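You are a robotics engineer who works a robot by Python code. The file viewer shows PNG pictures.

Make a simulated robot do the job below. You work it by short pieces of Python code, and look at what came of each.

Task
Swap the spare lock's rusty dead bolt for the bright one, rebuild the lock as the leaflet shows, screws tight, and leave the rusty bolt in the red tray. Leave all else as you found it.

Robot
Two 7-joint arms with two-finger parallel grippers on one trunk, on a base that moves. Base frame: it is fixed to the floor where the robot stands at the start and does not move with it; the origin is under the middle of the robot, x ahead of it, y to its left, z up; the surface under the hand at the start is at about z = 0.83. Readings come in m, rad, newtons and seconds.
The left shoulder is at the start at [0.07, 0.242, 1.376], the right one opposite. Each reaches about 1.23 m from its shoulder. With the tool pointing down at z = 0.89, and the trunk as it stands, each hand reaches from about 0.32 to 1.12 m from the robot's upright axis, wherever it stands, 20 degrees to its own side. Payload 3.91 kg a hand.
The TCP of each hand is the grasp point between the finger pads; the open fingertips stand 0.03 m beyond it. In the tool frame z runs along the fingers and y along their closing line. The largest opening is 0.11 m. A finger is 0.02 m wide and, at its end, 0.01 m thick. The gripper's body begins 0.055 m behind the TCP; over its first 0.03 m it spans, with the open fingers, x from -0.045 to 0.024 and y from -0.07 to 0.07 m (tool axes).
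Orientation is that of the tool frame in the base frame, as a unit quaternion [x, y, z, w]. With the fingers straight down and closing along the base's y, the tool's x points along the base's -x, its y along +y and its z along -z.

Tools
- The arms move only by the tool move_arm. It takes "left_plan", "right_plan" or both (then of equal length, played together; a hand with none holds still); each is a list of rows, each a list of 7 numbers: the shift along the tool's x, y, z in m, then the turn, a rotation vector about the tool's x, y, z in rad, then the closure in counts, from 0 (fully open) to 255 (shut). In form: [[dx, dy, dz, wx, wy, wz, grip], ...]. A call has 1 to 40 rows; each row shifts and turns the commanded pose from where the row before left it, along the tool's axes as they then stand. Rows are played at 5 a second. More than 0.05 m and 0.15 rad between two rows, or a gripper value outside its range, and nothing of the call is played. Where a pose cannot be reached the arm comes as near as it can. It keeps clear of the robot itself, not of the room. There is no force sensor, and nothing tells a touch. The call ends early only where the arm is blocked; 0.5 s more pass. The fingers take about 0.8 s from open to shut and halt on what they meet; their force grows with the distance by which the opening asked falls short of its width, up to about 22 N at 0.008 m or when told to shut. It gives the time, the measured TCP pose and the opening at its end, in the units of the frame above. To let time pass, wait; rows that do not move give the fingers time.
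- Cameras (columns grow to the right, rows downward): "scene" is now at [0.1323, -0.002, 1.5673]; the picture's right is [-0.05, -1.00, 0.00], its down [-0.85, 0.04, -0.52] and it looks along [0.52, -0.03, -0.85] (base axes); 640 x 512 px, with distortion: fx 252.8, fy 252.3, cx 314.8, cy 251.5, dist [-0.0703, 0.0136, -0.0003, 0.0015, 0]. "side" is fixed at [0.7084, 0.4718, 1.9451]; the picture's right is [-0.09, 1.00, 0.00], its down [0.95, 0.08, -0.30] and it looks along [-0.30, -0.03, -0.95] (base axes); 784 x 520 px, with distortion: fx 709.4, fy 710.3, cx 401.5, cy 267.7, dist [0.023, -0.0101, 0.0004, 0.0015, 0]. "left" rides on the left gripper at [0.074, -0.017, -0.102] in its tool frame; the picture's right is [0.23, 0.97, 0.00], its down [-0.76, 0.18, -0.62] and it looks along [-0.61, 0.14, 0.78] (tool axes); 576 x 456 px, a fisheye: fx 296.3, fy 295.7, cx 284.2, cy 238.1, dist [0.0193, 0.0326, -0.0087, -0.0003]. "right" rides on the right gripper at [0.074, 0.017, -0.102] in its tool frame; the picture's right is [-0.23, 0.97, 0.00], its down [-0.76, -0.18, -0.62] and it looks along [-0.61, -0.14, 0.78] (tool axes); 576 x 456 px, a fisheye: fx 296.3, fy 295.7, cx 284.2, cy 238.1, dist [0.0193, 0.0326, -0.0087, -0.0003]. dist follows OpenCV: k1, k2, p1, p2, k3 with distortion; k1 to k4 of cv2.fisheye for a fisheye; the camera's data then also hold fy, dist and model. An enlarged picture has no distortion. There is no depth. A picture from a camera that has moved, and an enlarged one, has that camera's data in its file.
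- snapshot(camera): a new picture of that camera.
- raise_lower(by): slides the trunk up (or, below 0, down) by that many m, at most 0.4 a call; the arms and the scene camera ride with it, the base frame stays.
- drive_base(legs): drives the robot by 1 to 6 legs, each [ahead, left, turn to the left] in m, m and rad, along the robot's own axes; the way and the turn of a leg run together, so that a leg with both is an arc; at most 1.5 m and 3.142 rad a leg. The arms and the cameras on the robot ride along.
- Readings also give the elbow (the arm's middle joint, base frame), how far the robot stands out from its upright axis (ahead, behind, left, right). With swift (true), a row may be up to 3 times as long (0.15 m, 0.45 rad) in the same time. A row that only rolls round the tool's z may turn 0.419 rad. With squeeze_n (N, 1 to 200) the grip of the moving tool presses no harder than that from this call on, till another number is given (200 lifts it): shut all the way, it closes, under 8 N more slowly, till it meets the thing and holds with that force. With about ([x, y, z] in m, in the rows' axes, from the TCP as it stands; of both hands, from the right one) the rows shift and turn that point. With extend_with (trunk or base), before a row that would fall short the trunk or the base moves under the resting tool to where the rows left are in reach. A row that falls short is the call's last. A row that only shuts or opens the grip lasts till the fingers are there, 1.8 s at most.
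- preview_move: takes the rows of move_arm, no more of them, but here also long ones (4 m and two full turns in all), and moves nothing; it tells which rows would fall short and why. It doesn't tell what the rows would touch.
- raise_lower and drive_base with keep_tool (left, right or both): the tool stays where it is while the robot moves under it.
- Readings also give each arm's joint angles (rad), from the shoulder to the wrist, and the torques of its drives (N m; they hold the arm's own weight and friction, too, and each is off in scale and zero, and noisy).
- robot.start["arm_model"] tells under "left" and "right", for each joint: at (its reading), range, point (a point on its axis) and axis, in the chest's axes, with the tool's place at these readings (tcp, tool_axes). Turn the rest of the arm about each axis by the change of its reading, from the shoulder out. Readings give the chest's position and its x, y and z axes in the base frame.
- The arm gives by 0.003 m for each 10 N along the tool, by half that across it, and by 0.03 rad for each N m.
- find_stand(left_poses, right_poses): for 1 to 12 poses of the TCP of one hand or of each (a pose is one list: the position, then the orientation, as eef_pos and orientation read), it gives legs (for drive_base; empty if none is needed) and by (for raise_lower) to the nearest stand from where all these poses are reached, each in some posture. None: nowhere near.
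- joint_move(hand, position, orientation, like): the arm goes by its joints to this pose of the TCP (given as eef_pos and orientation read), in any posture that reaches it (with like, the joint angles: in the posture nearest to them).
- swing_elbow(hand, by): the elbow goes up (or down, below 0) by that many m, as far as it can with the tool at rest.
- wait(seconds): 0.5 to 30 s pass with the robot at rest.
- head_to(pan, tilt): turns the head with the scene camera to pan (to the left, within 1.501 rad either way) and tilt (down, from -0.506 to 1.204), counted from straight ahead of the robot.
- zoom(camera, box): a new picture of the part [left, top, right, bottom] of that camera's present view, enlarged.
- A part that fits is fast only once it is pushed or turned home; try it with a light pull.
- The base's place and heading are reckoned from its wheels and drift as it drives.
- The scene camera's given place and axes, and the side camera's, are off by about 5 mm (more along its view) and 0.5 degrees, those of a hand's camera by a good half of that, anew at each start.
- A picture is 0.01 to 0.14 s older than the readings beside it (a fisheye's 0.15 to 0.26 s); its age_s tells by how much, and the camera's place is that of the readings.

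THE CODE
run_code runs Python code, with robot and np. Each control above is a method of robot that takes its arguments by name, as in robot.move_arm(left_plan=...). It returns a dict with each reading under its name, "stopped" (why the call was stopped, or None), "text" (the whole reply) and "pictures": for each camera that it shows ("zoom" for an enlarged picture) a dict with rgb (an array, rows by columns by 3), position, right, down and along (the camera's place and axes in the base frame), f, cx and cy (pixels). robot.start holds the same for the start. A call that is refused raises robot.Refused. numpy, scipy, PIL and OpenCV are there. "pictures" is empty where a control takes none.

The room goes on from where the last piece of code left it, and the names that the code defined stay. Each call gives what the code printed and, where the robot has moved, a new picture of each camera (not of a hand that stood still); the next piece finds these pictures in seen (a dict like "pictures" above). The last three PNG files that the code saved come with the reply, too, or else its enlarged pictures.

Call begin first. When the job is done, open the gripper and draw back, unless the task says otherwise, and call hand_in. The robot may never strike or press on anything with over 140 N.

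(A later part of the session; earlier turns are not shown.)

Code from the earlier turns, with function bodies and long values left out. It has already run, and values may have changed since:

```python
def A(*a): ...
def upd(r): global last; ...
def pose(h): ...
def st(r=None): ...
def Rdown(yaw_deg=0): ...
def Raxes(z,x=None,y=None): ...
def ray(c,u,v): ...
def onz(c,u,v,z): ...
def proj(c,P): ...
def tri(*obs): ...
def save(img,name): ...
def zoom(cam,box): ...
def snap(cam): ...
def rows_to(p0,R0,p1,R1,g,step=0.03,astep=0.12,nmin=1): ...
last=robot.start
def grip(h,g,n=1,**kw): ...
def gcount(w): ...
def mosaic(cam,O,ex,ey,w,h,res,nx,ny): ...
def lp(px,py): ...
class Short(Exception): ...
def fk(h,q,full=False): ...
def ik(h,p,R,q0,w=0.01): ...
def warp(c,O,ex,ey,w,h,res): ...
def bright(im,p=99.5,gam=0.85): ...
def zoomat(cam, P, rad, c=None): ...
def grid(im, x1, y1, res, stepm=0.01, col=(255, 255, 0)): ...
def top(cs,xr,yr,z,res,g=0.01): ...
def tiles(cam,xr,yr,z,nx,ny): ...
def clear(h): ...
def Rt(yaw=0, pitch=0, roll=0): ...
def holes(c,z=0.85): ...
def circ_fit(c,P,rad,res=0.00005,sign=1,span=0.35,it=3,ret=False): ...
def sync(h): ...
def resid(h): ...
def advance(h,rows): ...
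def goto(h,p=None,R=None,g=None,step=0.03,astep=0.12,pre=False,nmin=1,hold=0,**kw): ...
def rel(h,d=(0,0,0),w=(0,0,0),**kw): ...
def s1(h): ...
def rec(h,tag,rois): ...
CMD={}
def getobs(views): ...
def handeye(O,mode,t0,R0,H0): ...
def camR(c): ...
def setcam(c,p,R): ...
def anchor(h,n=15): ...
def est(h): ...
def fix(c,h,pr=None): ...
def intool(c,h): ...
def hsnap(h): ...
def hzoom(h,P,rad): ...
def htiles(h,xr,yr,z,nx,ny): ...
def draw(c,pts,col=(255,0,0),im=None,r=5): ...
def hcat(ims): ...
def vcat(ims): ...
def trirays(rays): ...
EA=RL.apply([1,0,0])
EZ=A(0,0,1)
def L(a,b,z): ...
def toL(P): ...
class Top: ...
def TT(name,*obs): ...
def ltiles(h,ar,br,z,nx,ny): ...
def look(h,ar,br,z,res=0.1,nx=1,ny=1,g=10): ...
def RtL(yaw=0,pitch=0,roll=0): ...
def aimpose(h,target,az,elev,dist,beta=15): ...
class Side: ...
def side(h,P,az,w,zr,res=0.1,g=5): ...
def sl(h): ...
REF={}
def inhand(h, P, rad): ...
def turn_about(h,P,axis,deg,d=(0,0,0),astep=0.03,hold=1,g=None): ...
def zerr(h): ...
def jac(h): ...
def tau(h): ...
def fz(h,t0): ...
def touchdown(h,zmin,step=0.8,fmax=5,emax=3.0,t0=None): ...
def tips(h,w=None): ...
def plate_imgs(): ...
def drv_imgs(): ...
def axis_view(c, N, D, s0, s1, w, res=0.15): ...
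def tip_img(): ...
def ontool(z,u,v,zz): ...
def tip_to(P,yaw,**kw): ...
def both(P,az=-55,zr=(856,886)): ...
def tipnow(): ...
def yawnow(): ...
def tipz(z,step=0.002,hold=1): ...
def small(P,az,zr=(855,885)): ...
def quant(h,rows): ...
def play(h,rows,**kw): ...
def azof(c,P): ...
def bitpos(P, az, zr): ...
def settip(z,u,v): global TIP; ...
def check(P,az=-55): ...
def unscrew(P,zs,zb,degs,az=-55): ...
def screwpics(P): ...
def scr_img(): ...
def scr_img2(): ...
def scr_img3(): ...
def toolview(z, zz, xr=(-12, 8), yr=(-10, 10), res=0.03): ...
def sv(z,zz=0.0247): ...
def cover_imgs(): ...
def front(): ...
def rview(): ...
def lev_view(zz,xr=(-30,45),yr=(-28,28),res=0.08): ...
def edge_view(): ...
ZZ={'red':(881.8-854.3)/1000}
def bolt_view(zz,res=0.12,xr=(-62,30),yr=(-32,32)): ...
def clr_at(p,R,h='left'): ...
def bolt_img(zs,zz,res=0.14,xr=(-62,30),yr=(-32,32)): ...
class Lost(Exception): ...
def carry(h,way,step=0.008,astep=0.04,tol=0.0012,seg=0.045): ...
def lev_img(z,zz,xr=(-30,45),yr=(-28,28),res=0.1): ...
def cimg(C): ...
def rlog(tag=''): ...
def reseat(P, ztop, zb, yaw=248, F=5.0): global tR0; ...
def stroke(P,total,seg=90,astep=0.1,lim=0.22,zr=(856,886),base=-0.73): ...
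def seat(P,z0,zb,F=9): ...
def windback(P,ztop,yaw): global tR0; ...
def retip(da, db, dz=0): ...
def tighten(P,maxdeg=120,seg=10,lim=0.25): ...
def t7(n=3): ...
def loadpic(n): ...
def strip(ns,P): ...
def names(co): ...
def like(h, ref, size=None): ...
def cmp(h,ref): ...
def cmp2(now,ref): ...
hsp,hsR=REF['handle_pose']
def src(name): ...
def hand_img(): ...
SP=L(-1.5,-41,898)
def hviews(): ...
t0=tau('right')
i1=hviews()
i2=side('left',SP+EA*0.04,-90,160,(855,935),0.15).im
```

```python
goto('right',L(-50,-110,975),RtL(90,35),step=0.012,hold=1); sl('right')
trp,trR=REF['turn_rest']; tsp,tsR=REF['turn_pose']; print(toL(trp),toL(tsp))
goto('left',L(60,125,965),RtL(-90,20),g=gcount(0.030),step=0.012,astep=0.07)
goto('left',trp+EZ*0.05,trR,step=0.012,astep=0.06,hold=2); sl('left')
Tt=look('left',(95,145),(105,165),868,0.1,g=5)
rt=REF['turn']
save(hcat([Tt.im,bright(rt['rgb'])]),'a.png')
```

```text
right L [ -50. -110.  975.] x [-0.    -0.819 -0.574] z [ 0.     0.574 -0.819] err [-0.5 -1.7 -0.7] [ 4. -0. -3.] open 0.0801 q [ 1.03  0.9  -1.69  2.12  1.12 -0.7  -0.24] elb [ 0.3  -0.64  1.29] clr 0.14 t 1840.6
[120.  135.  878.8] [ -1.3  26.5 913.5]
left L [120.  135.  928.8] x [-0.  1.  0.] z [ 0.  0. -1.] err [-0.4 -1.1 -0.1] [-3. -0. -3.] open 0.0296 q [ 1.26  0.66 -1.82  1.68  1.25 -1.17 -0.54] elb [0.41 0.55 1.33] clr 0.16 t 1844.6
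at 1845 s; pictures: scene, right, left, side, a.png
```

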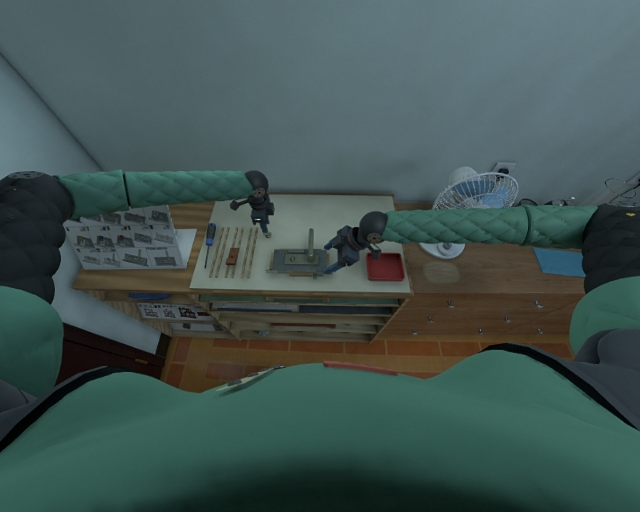

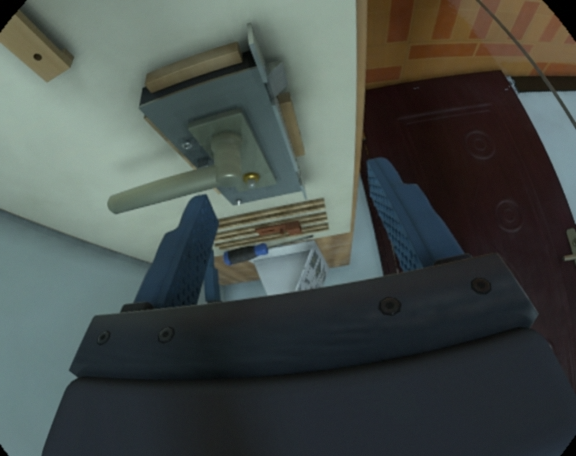

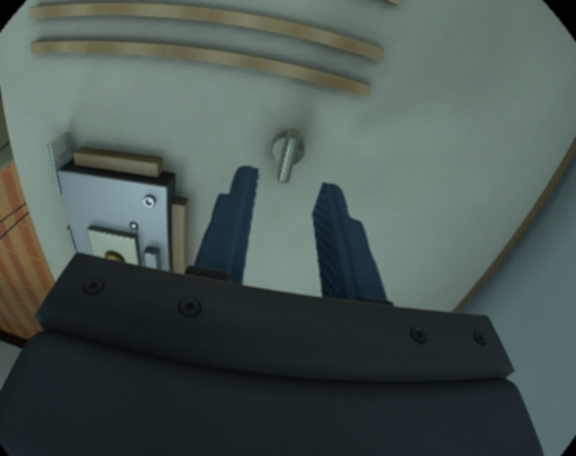

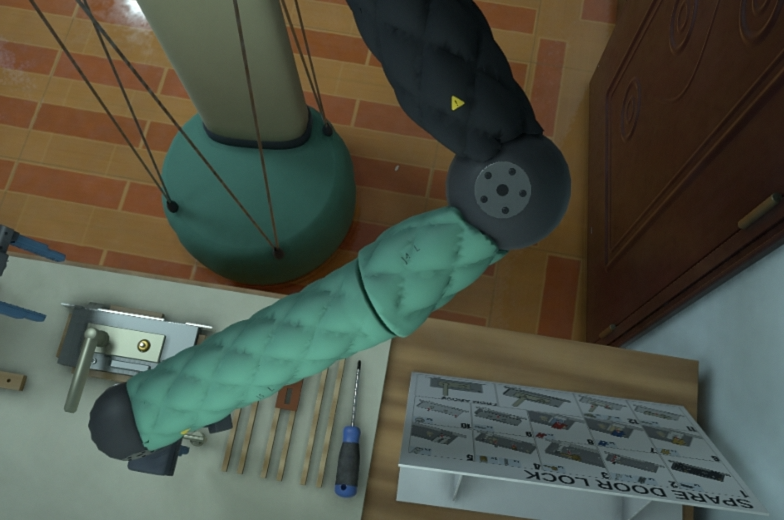

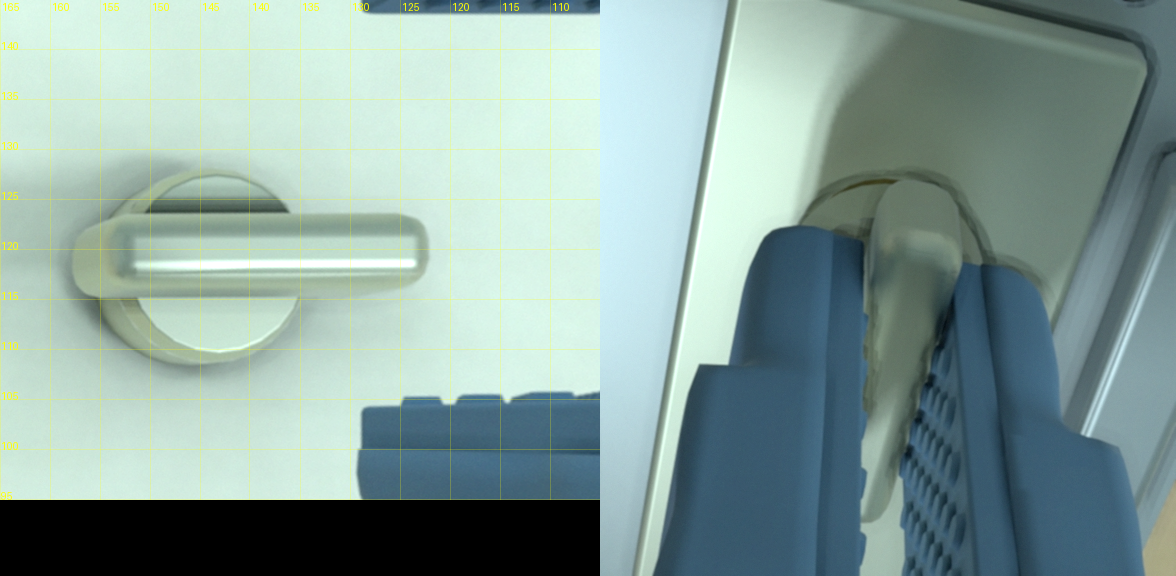

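```python
grip('left',gcount(0.022),n=2); t0=tau('left')
goto('left',trp+EZ*0.006,trR,step=0.007,hold=1); goto('left',trp,trR,step=0.002,hold=3); print(fz('left',t0)); sl('left')
def turn_img(): return inhand('left',A(0,0,0.035),0.03)
i1=cmp2(turn_img(),REF['turn'])
grip('left',gcount(0.012),n=2); grip('left',255,n=4,squeeze_n=200); sl('left')
save(vcat([i1,cmp2(turn_img(),REF['turn'])]),'a.png')
```

```text
opening 0.0219
1.044351215363895
left L [120.  135.  878.8] x [-0.  1.  0.] z [ 0.  0. -1.] err [ 0.2 -1.1  0.3] [-2.  1. -3.] open 0.0219 q [ 1.21  0.63 -1.84  1.61  1.22 -1.11 -0.55] elb [0.41 0.53 1.31] clr 0.14 t 1848.5
opening 0.0118
opening 0.0069
left L [120.  135.  878.8] x [-0.  1.  0.] z [ 0.  0. -1.] err [ 0.  -1.2  0.6] [-2. -4. -3.] open 0.0069 q [ 1.21  0.63 -1.84  1.61  1.21 -1.11 -0.55] elb [0.41 0.53 1.31] clr 0.14 t 1850.9
at 1851 s; pictures: scene, left, side, a.png
```

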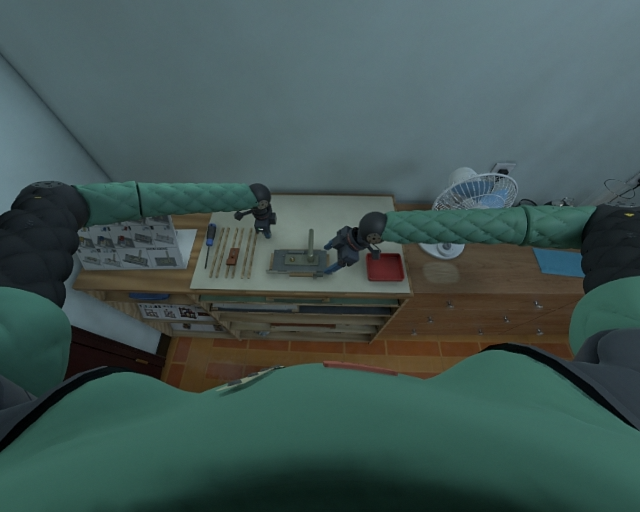

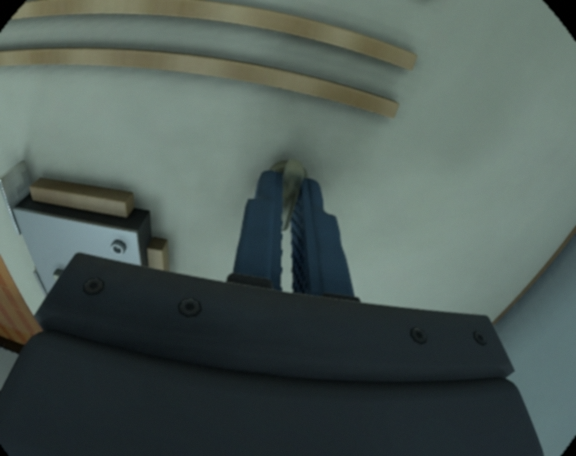

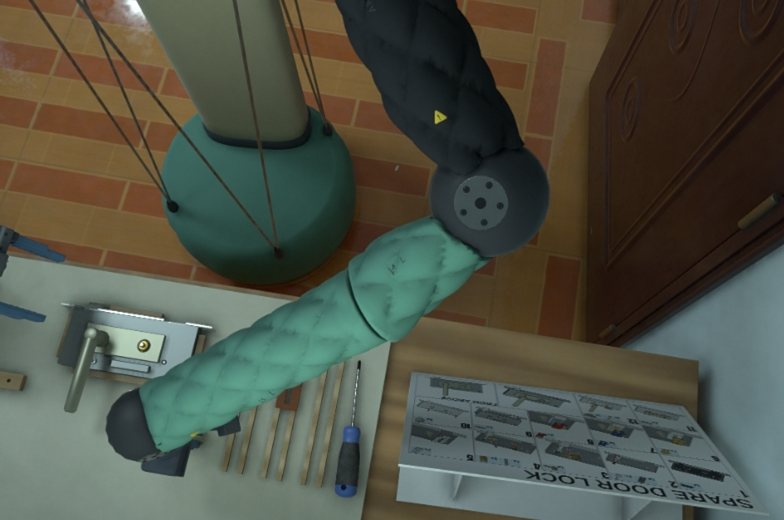

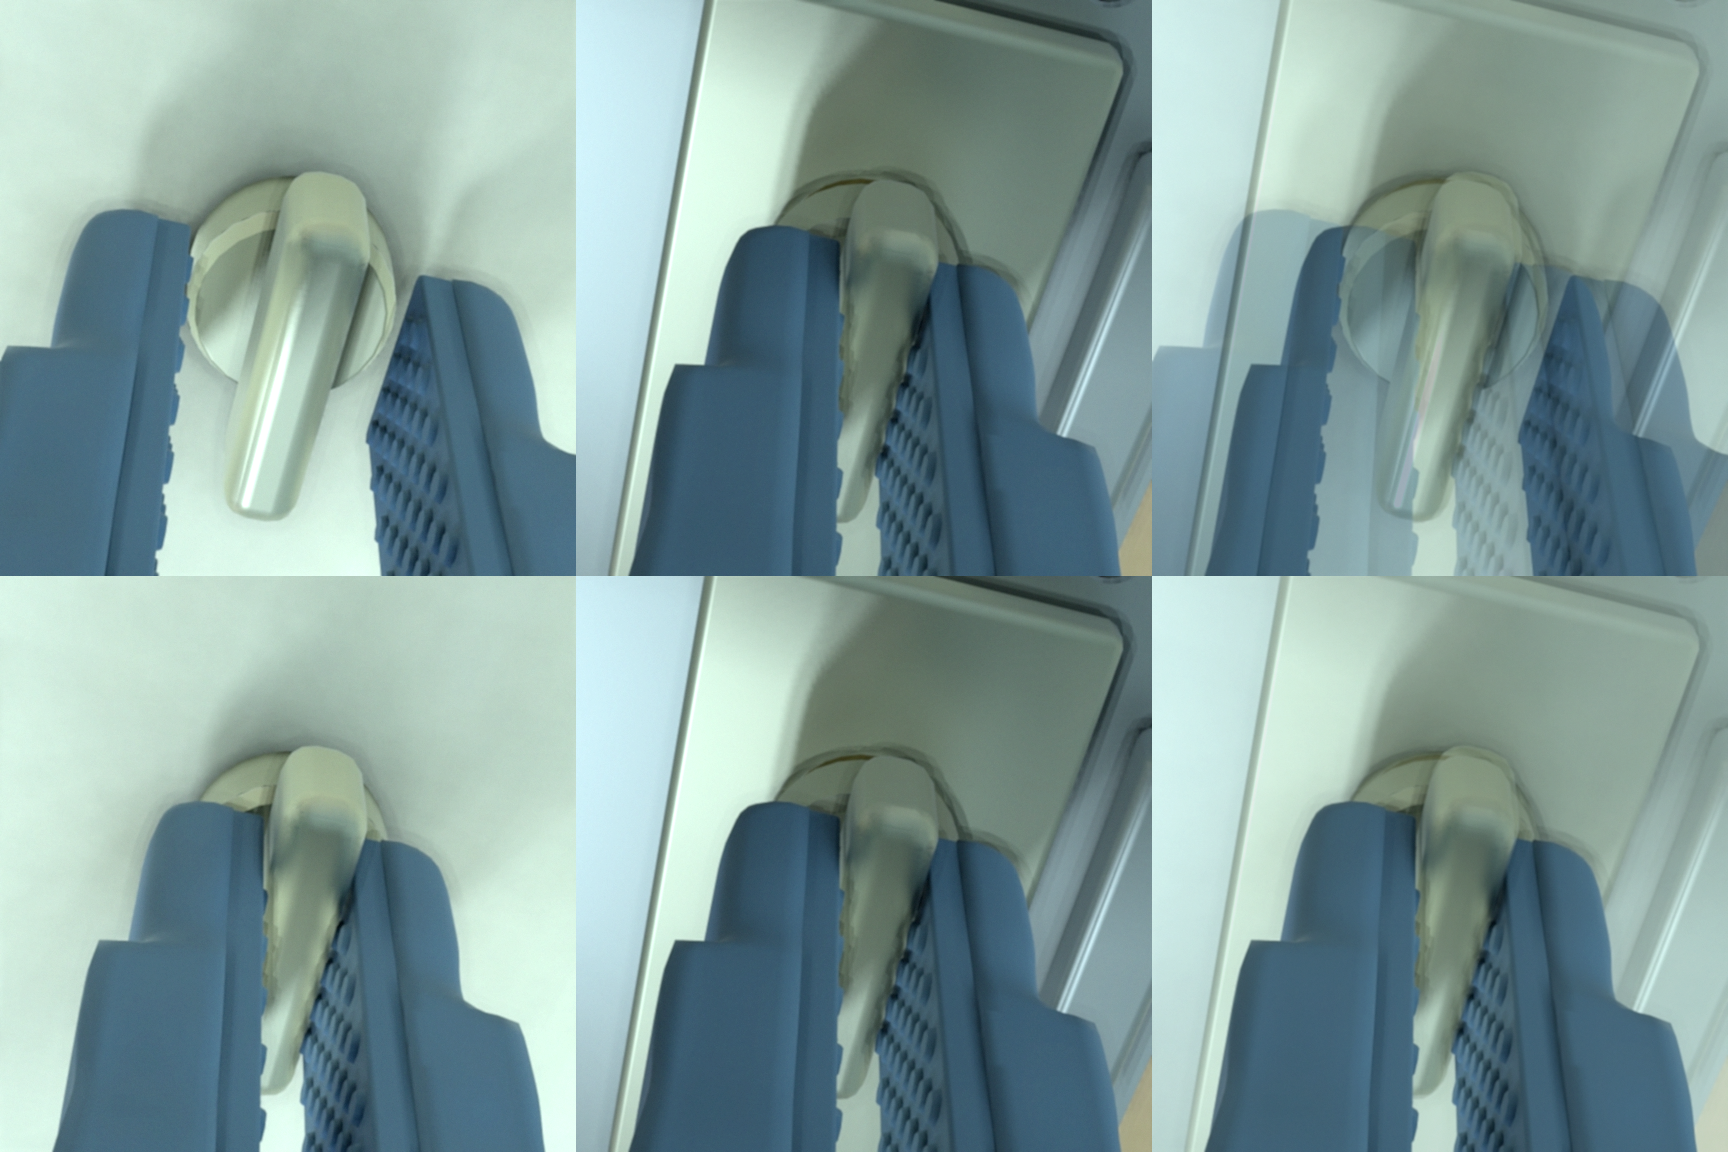

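```python
carry('left',[(trp+EZ*0.01,None)],step=0.003)
carry('left',[(L(120,135,935),None),(L(-1.0,26.5,935),tsR)],step=0.008)
goto('left',L(-1.0,26.5,924),tsR,step=0.003,hold=3); sl('left')
PG=L(-1.3,26.5,879)
def tviews():
    c=hzoom('right',PG,0.028)
    S1=Side(c,PG,azof(c,PG),40,(860,905),0.08)
    c2=zoomat('scene',PG,0.03); S2=Side(c2,PG,azof(c2,PG),40,(840,900),0.1)
    print('az',azof(c,PG),azof(c2,PG))
    return hcat([S1.im,S2.im,bright(turn_img()['rgb'])])
save(tviews(),'a.png')
```

```text
left L [ -1.   26.5 924. ] x [-0.  1.  0.] z [ 0.  0. -1.] err [-0.6  1.2  0.3] [-2. -7. -3.] open 0.0069 q [ 1.21  0.59 -1.86  1.91  1.09 -1.23 -0.2 ] elb [0.42 0.51 1.3 ] clr 0.22 t 1862.3
az 75.98149550765723 11.819559190423682
at 1862 s; pictures: scene, left, side, a.png
```

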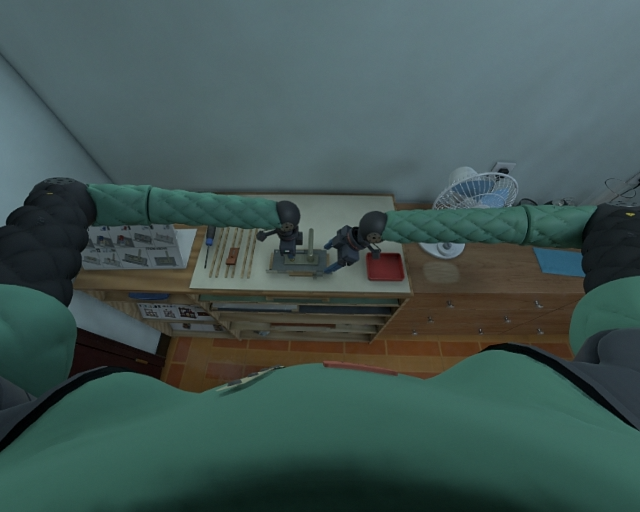

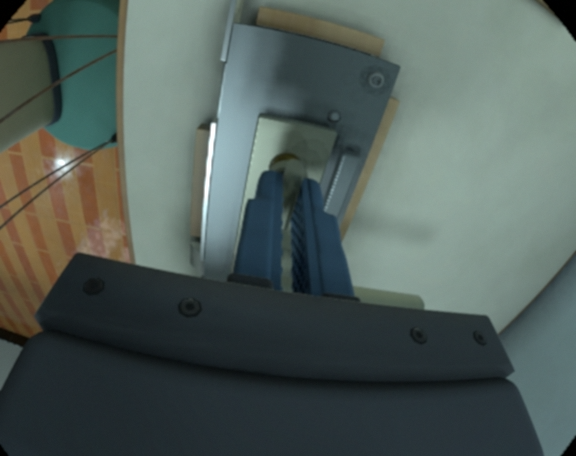

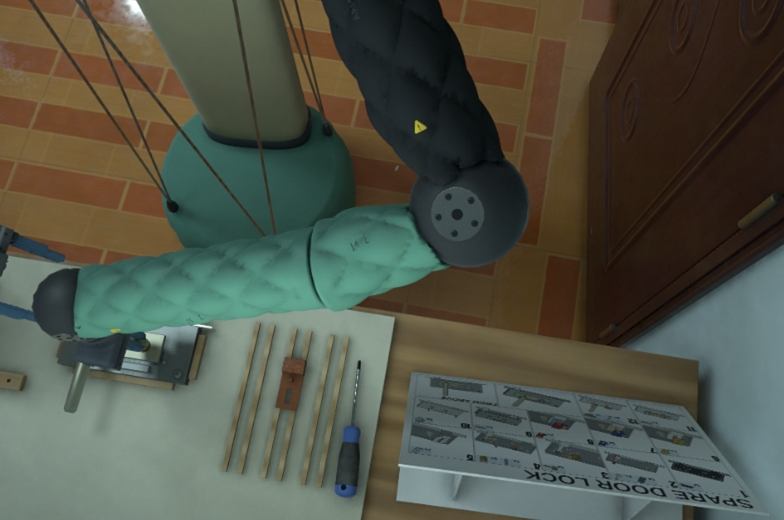

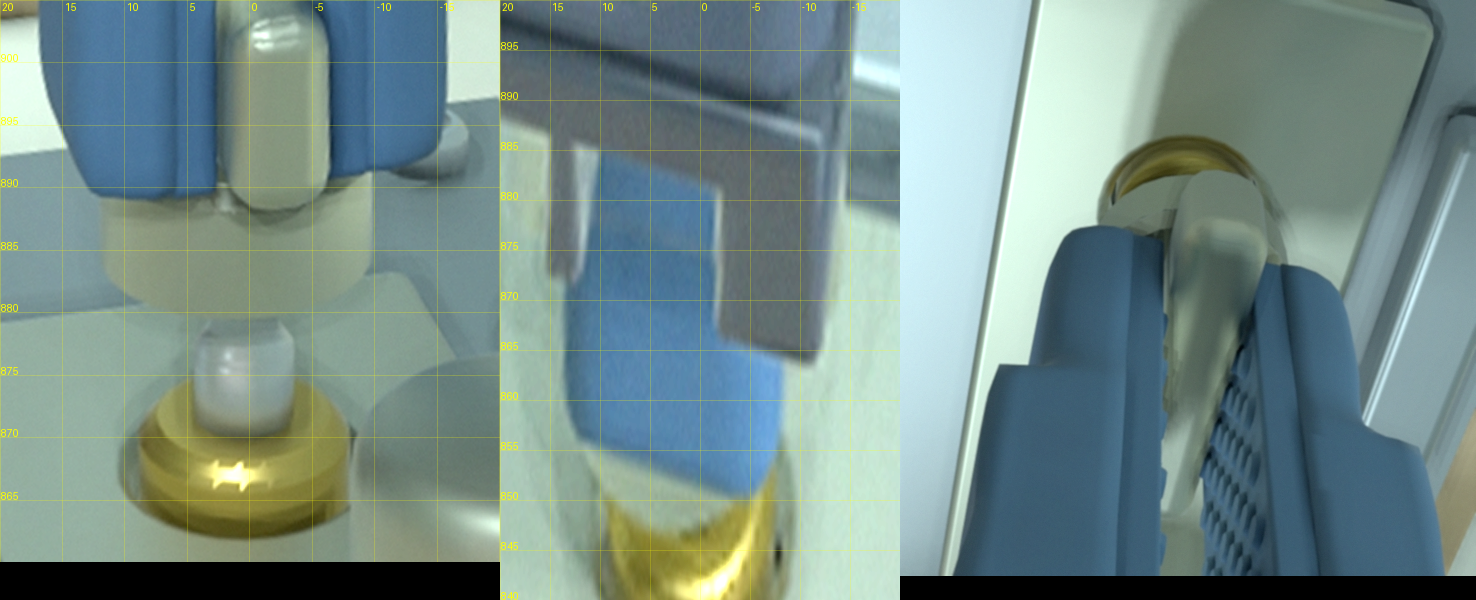

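```python
goto('left',L(-0.6,26.0,922),tsR,step=0.001,hold=2); t0=tau('left')
for z_ in [920.5,919,917.5,916,914.8,913.8,913,912.2,911.4]:
    goto('left',L(-0.6,26.0,z_),tsR,step=0.001,hold=2); f_=fz('left',t0); e_=zerr('left'); print(z_,round(f_,1),round(e_,1),last['left_opening'])
    if 0.5*(f_+3.3*e_)>5: break
save(vcat([tviews(),cmp2(turn_img(),REF['turn'])]),'a.png')
```

```text
920.5 -0.9 -0.3 0.0069
919 -0.3 0.2 0.0069
917.5 3.7 -0.3 0.0069
916 -0.7 -0.9 0.0069
914.8 0.5 0.2 0.0069
913.8 -0.7 -0.8 0.0069
913 1.1 0.4 0.0069
912.2 -0.7 0.8 0.0069
911.4 0.8 1.1 0.0069
az 75.96555553507476 11.820912035269352
at 1871 s; pictures: scene, left, side, a.png
```

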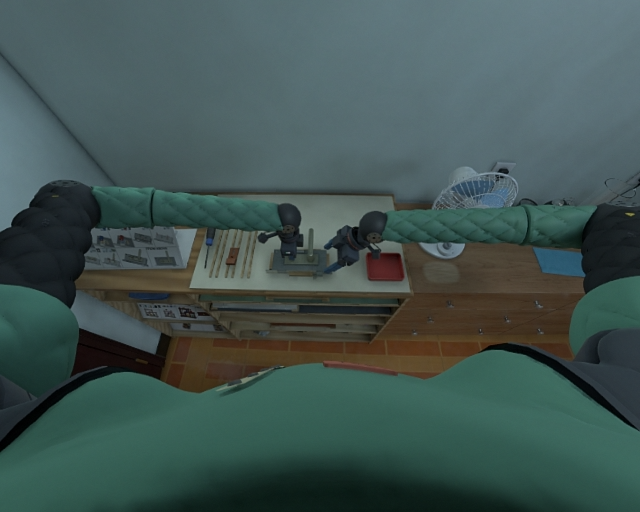

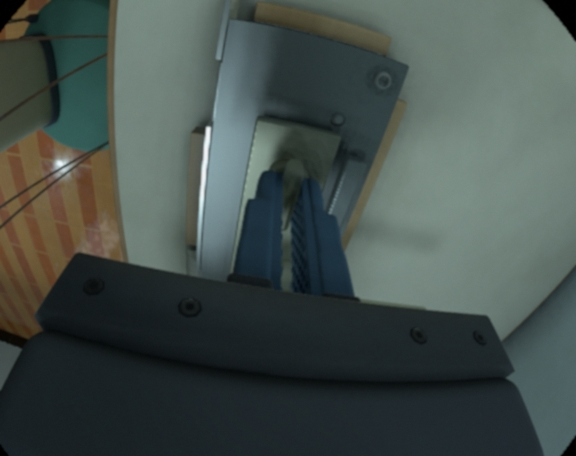

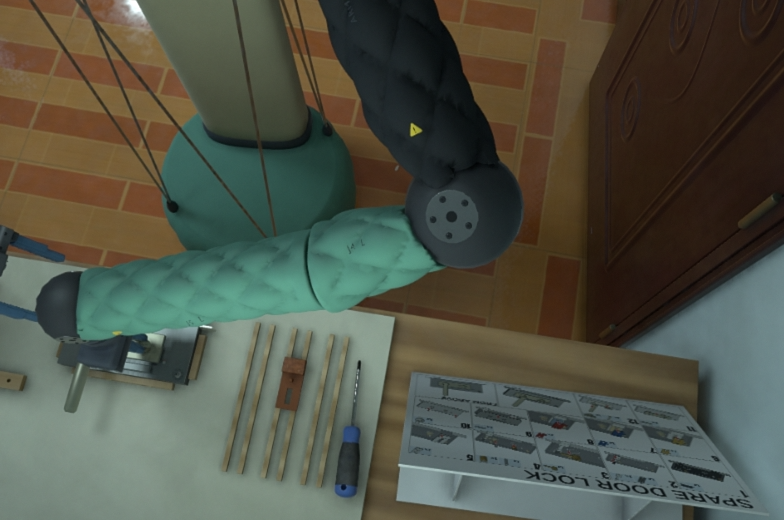

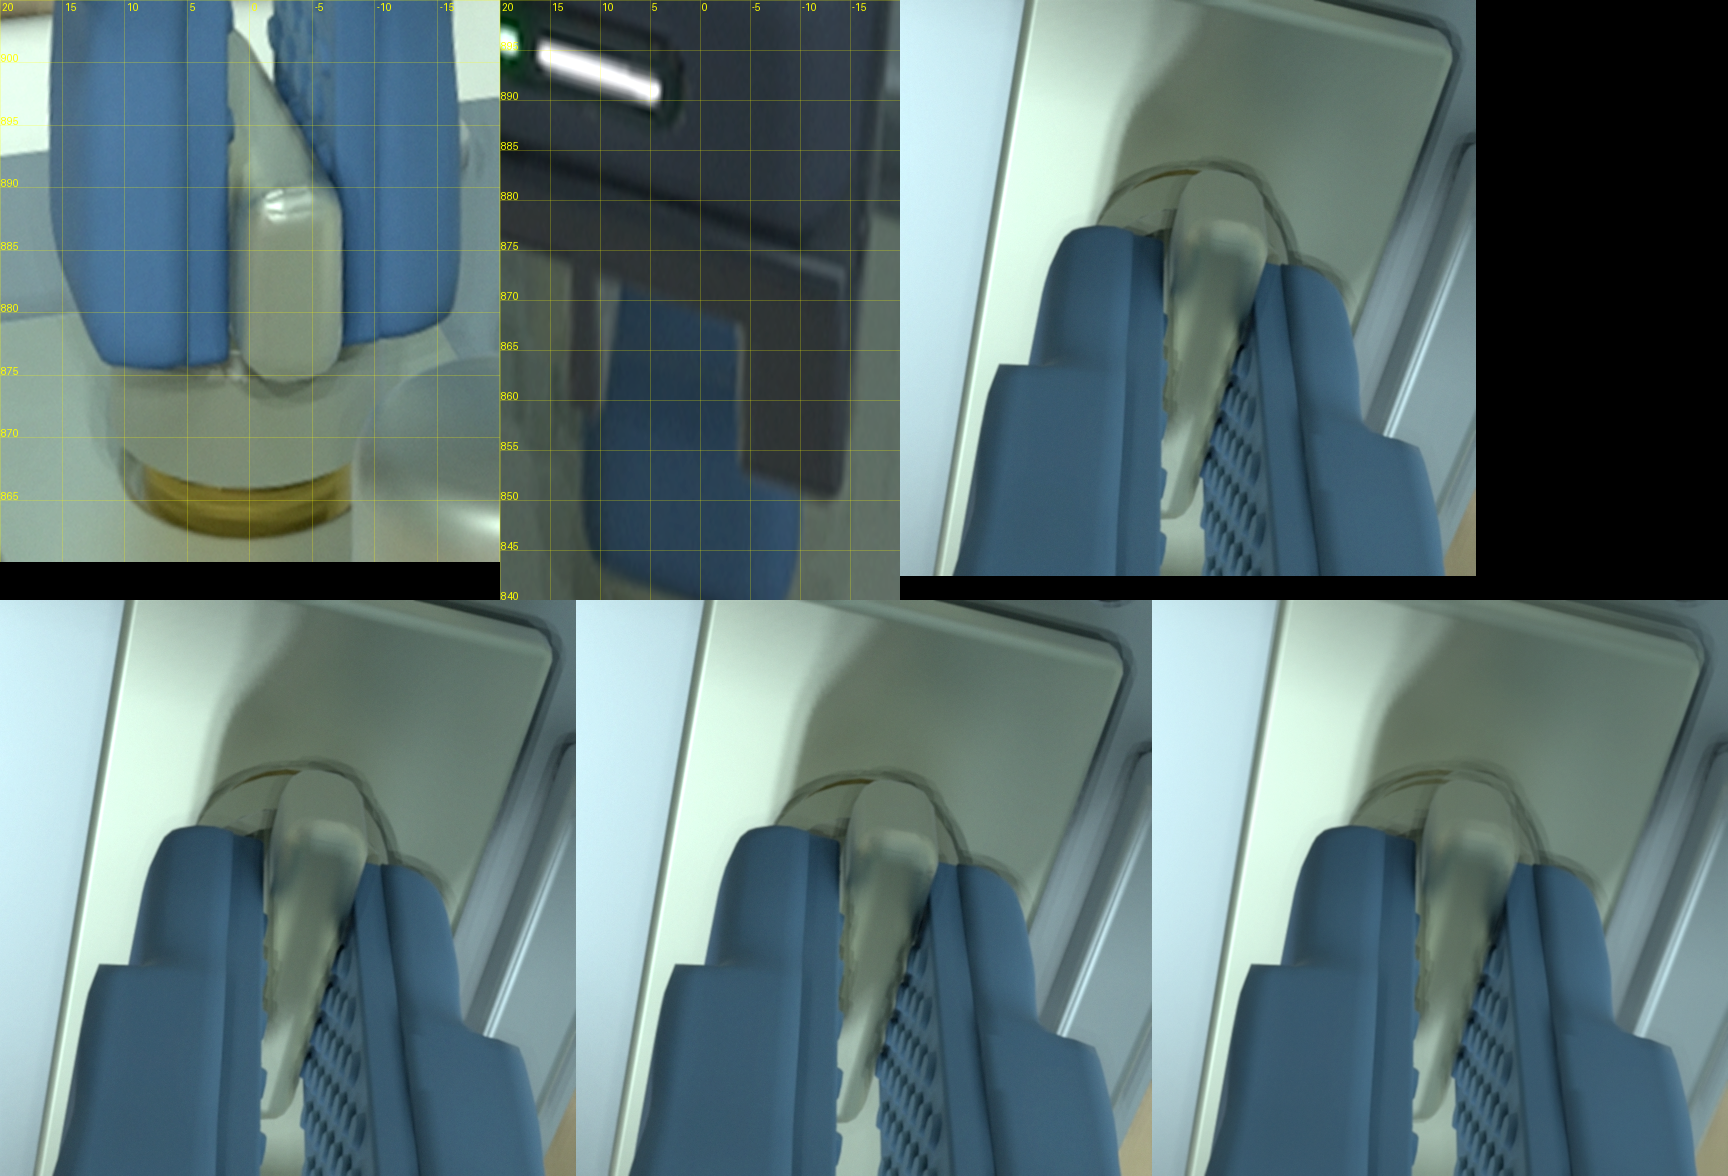

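```python
for z_ in [910.6,909.8,909.0,908.2]:
    goto('left',L(-0.7,26.1,z_),tsR,step=0.001,hold=2); f_=fz('left',t0); e_=zerr('left'); print(z_,round(f_,1),round(e_,1),last['left_opening'])
    if 0.5*(f_+3.3*e_)>6: break
def tside():
    c=hzoom('right',PG,0.028); return Side(c,PG,azof(c,PG),40,(860,905),0.08).im
i1=tside(); i2=cmp2(turn_img(),REF['turn'])
goto('left',L(-0.7,26.1,911.3),tsR,step=0.001,hold=2)
grip('left',gcount(0.013),n=3); grip('left',gcount(0.026),n=2); i3=tside()
goto('left',L(-0.7,26.1,960),tsR,step=0.007,hold=2); i4=tside(); sl('left')
save(vcat([hcat([i1,i3,i4]),i2]),'a.png')
```

```text
910.6 3.8 1.9 0.0069
909.8 5.1 2.7 0.0069
opening 0.0132
opening 0.026
left L [ -0.7  26.1 960. ] x [-0.  1.  0.] z [ 0.  0. -1.] err [-0.3  0.2 -0.6] [ 1. -1. -3.] open 0.026 q [ 1.25  0.6  -1.84  1.95  1.13 -1.27 -0.2 ] elb [0.43 0.52 1.32] clr 0.23 t 1876.9
at 1877 s; pictures: scene, left, side, a.png
```

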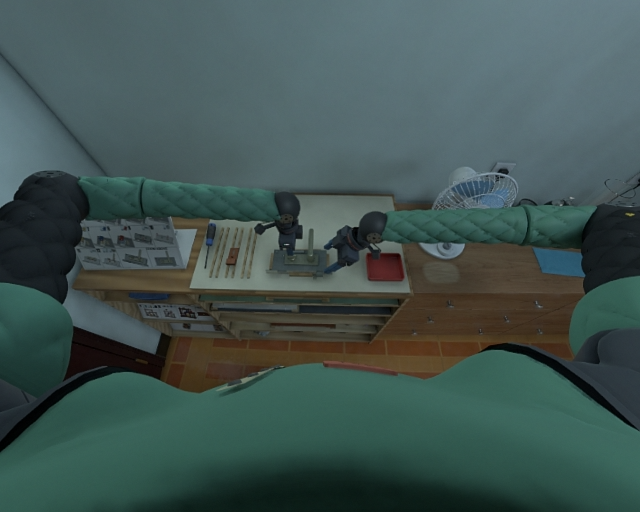

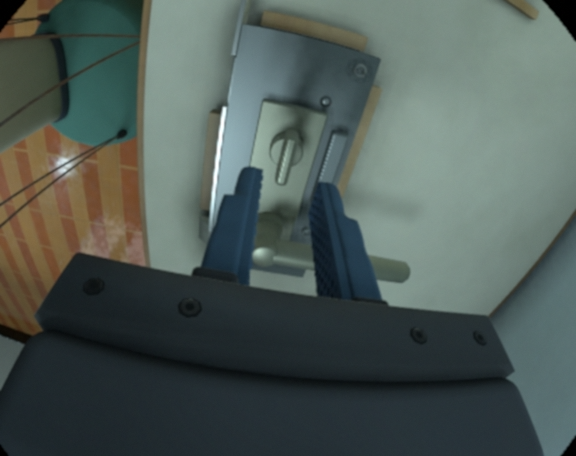

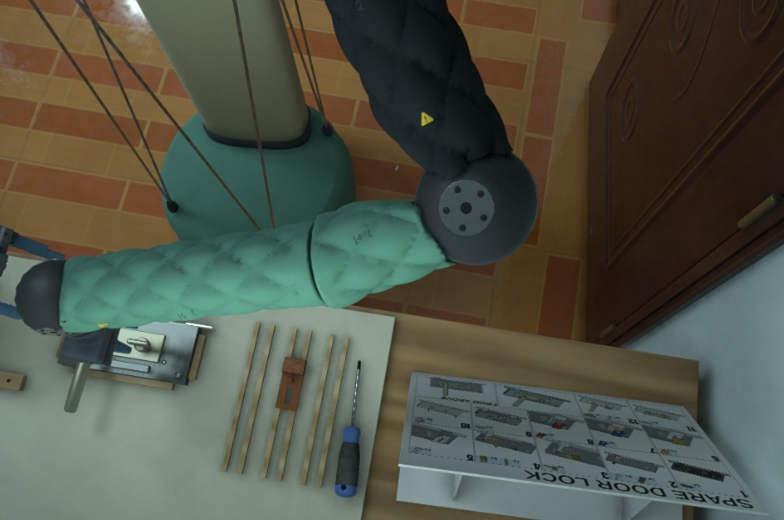

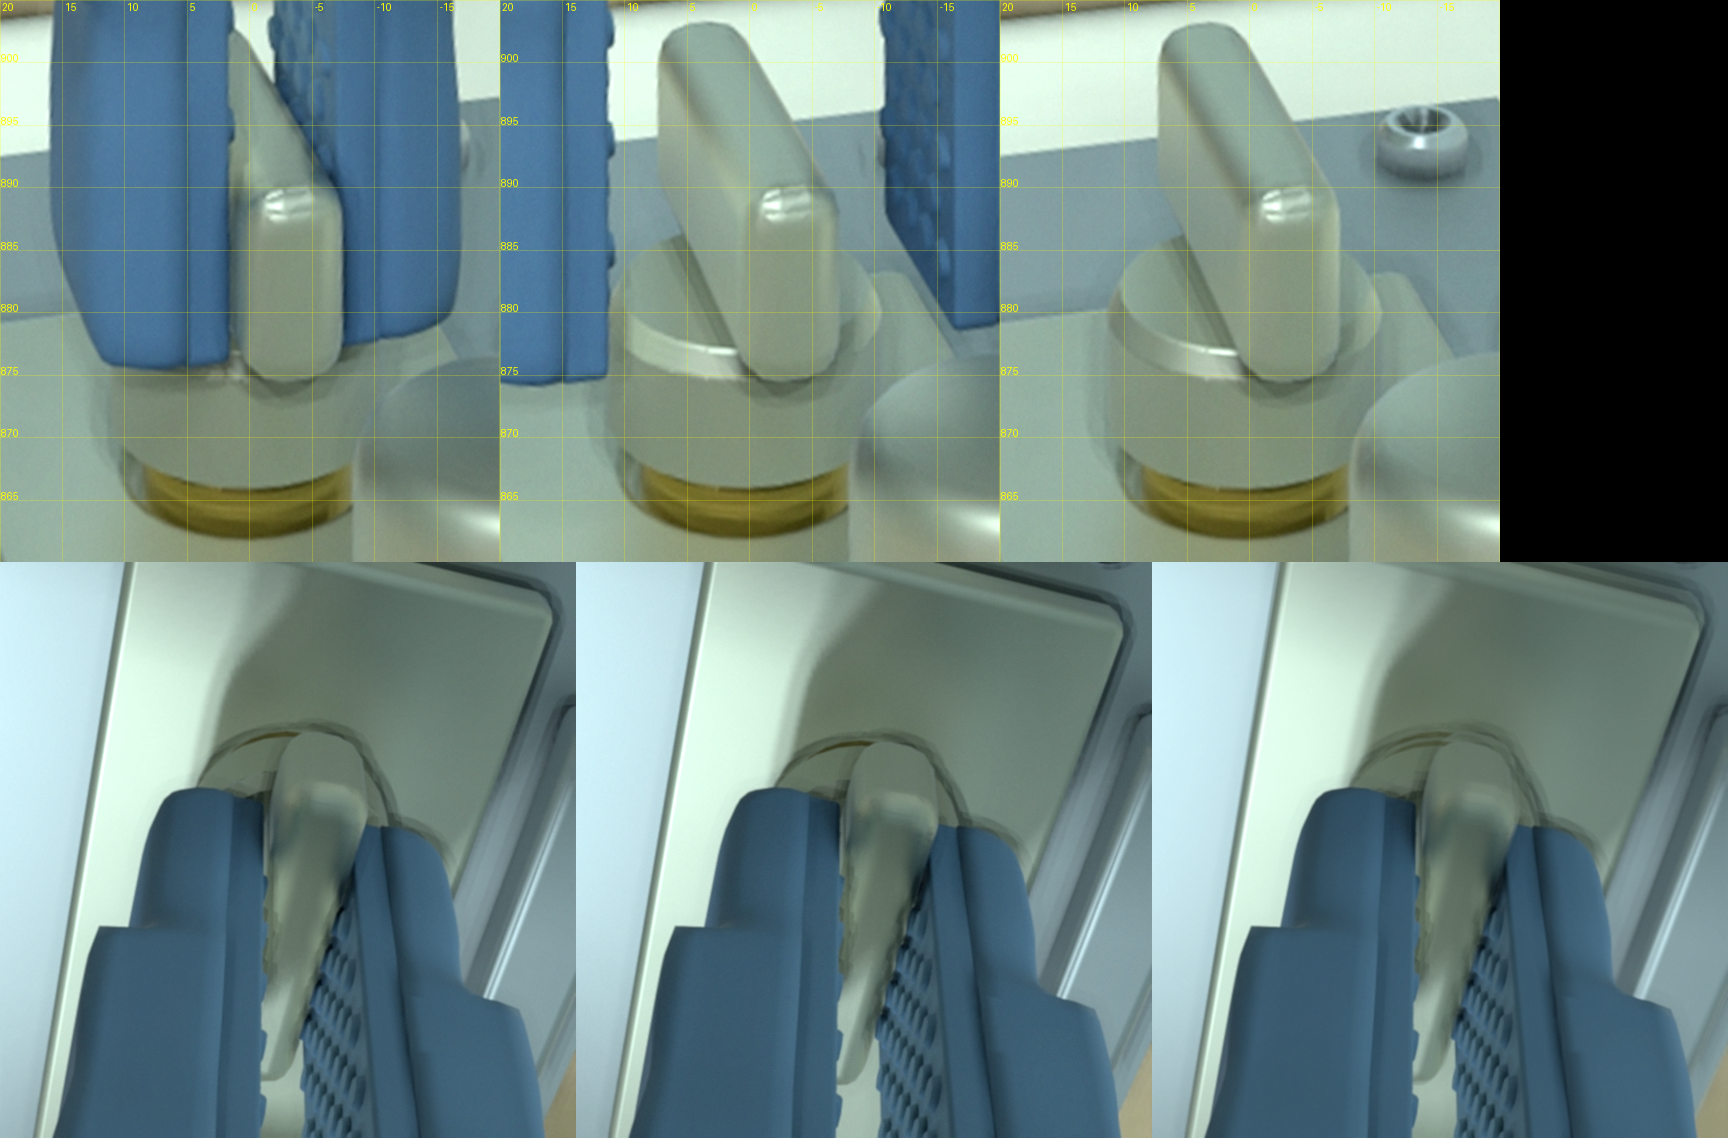

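```python
goto('right',L(-90,-200,1060),RtL(45),step=0.014,astep=0.08); sl('right')
goto('right',L(-190,-520,1130),RtL(0),step=0.018,astep=0.08); sl('right')
rrp,rrR=REF['rusty_rest']; print(toL(rrp))
goto('left',L(10,150,975),RtL(-45),g=gcount(0.046),step=0.014,astep=0.08)
goto('left',rrp+EZ*0.06+EA*0.003,rrR,step=0.014,astep=0.08,hold=3); sl('left')
Tb=look('left',(-40,80),(225,295),850,0.12,g=5)
print(ZZ)
save(Tb.im,'a.png')
```

```text
right L [ -90. -200. 1060.] x [-0.707 -0.707 -0.   ] z [ 0. -0. -1.] err [-0.5 -1.  -0.2] [ 3. -1.  2.] open 0.0801 q [ 1.14  0.92 -1.63  2.33  1.09 -1.46  0.74] elb [ 0.31 -0.65  1.32] clr 0.19 t 1880.5
right L [-190. -520. 1130.] x [-1. -0. -0.] z [ 0. -0. -1.] err [-0.1 -0.7 -0.8] [ 4. -5.  8.] open 0.0801 q [ 1.1   1.76 -1.57  2.49  1.23 -1.22  0.87] elb [-0.07 -0.78  1.5 ] clr 0.24 t 1885.0
[ -0.0256 259.6097 875.7564]
left L [  3.  259.6 935.7] x [-1. -0.  0.] z [-0. -0. -1.] err [ 0.1 -0.2  0.3] [ 5. -2. -2.] open 0.0459 q [ 1.08  0.98 -1.66  1.93  1.11 -1.22  0.97] elb [0.28 0.67 1.32] clr 0.15 t 1890.1
{'red': 0.0275, 'blue': 0.028, 'yel': 0.027799999999999953, 'head': 0.01819999999999993, 'tail': 0.028299999999999954, 'tail2': np.float64(0.027284126164732858)}
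at 1890 s; pictures: scene, right, left, side, a.png
```

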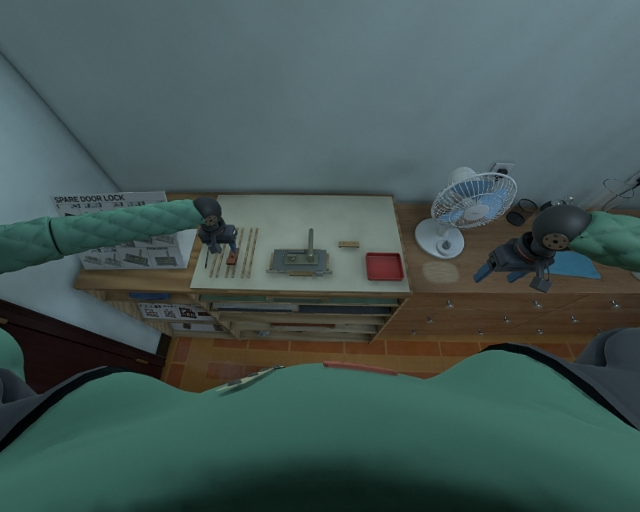

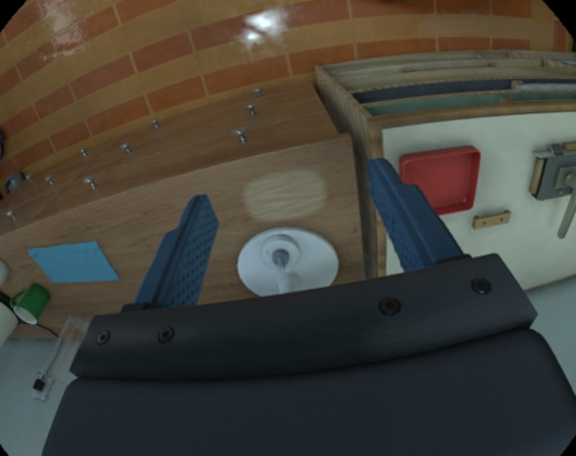

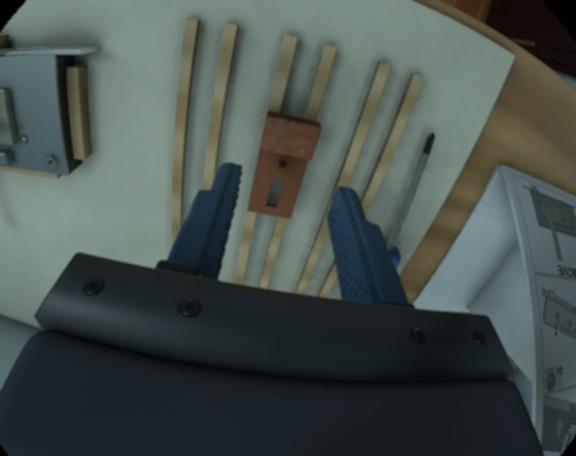

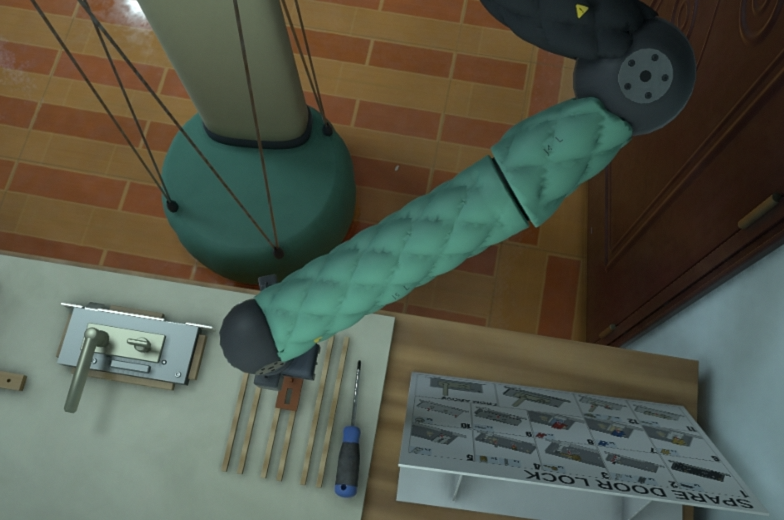

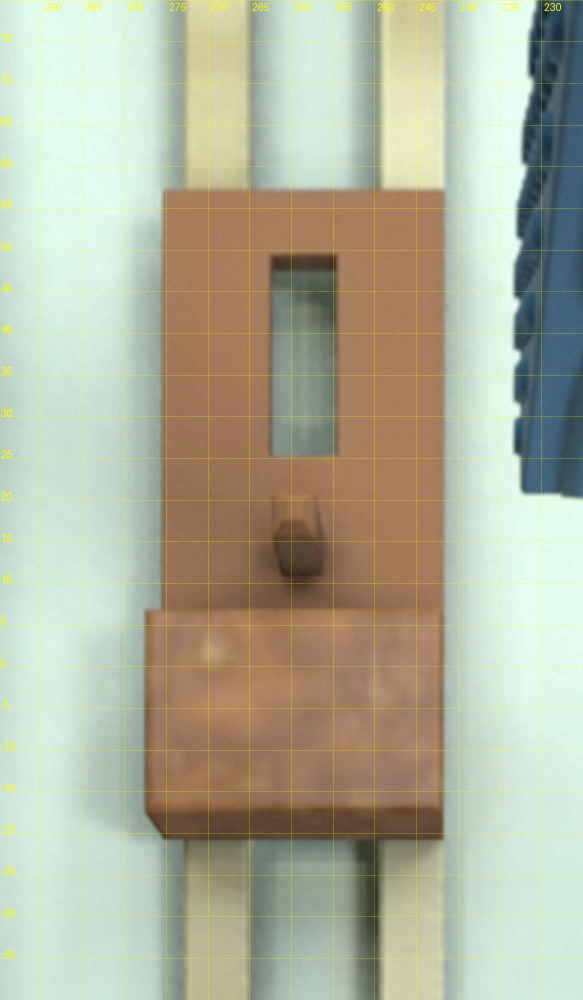

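```python
rp2=L(3,259.3,875.5); t0=tau('left')
goto('left',rp2+EZ*0.006,rrR,step=0.007,hold=1); goto('left',rp2,rrR,step=0.002,hold=3); print(fz('left',t0))
grip('left',gcount(0.038),n=2); grip('left',255,n=5,squeeze_n=200); sl('left')
def b_img(): return inhand('left',A(-0.012,0,0.025),0.045)
bref=b_img()
carry('left',[(rp2+EZ*0.012,None)],step=0.002); upd(robot.wait(seconds=1.0)); sl('left')
print(robot.preview_move(left_plan=[list(rrR.inv().apply(L(170,259,888)-CMD['left'][0]))+[0,0,0,255],list(rrR.inv().apply(L(170,-315,888)-L(170,259,888)))+[0,0,0,255],list(rrR.inv().apply(L(-36,-315,875)-L(170,-315,888)))+[0,0,0,255]])['text'])
save(cmp2(b_img(),bref),'a.png')
```

```text
0.9065763257369853
opening 0.0381
opening 0.0338
left L [  3.  259.3 875.5] x [-1. -0.  0.] z [-0. -0. -1.] err [ 0.5 -0.3  0.7] [-4. -0. -2.] open 0.0338 q [ 1.03  0.94 -1.69  1.84  1.07 -1.14  0.96] elb [0.29 0.66 1.29] clr 0.12 t 1896.2
left L [  3.  259.3 887.5] x [-1. -0.  0.] z [-0. -0. -1.] err [ 0.4 -0.7  0.3] [-4. -0. -2.] open 0.0338 q [ 1.05  0.94 -1.7   1.86  1.08 -1.15  0.96] elb [0.29 0.66 1.3 ] clr 0.13 t 1899.0
every row is in reach
at 1899 s; pictures: scene, left, side, a.png
```

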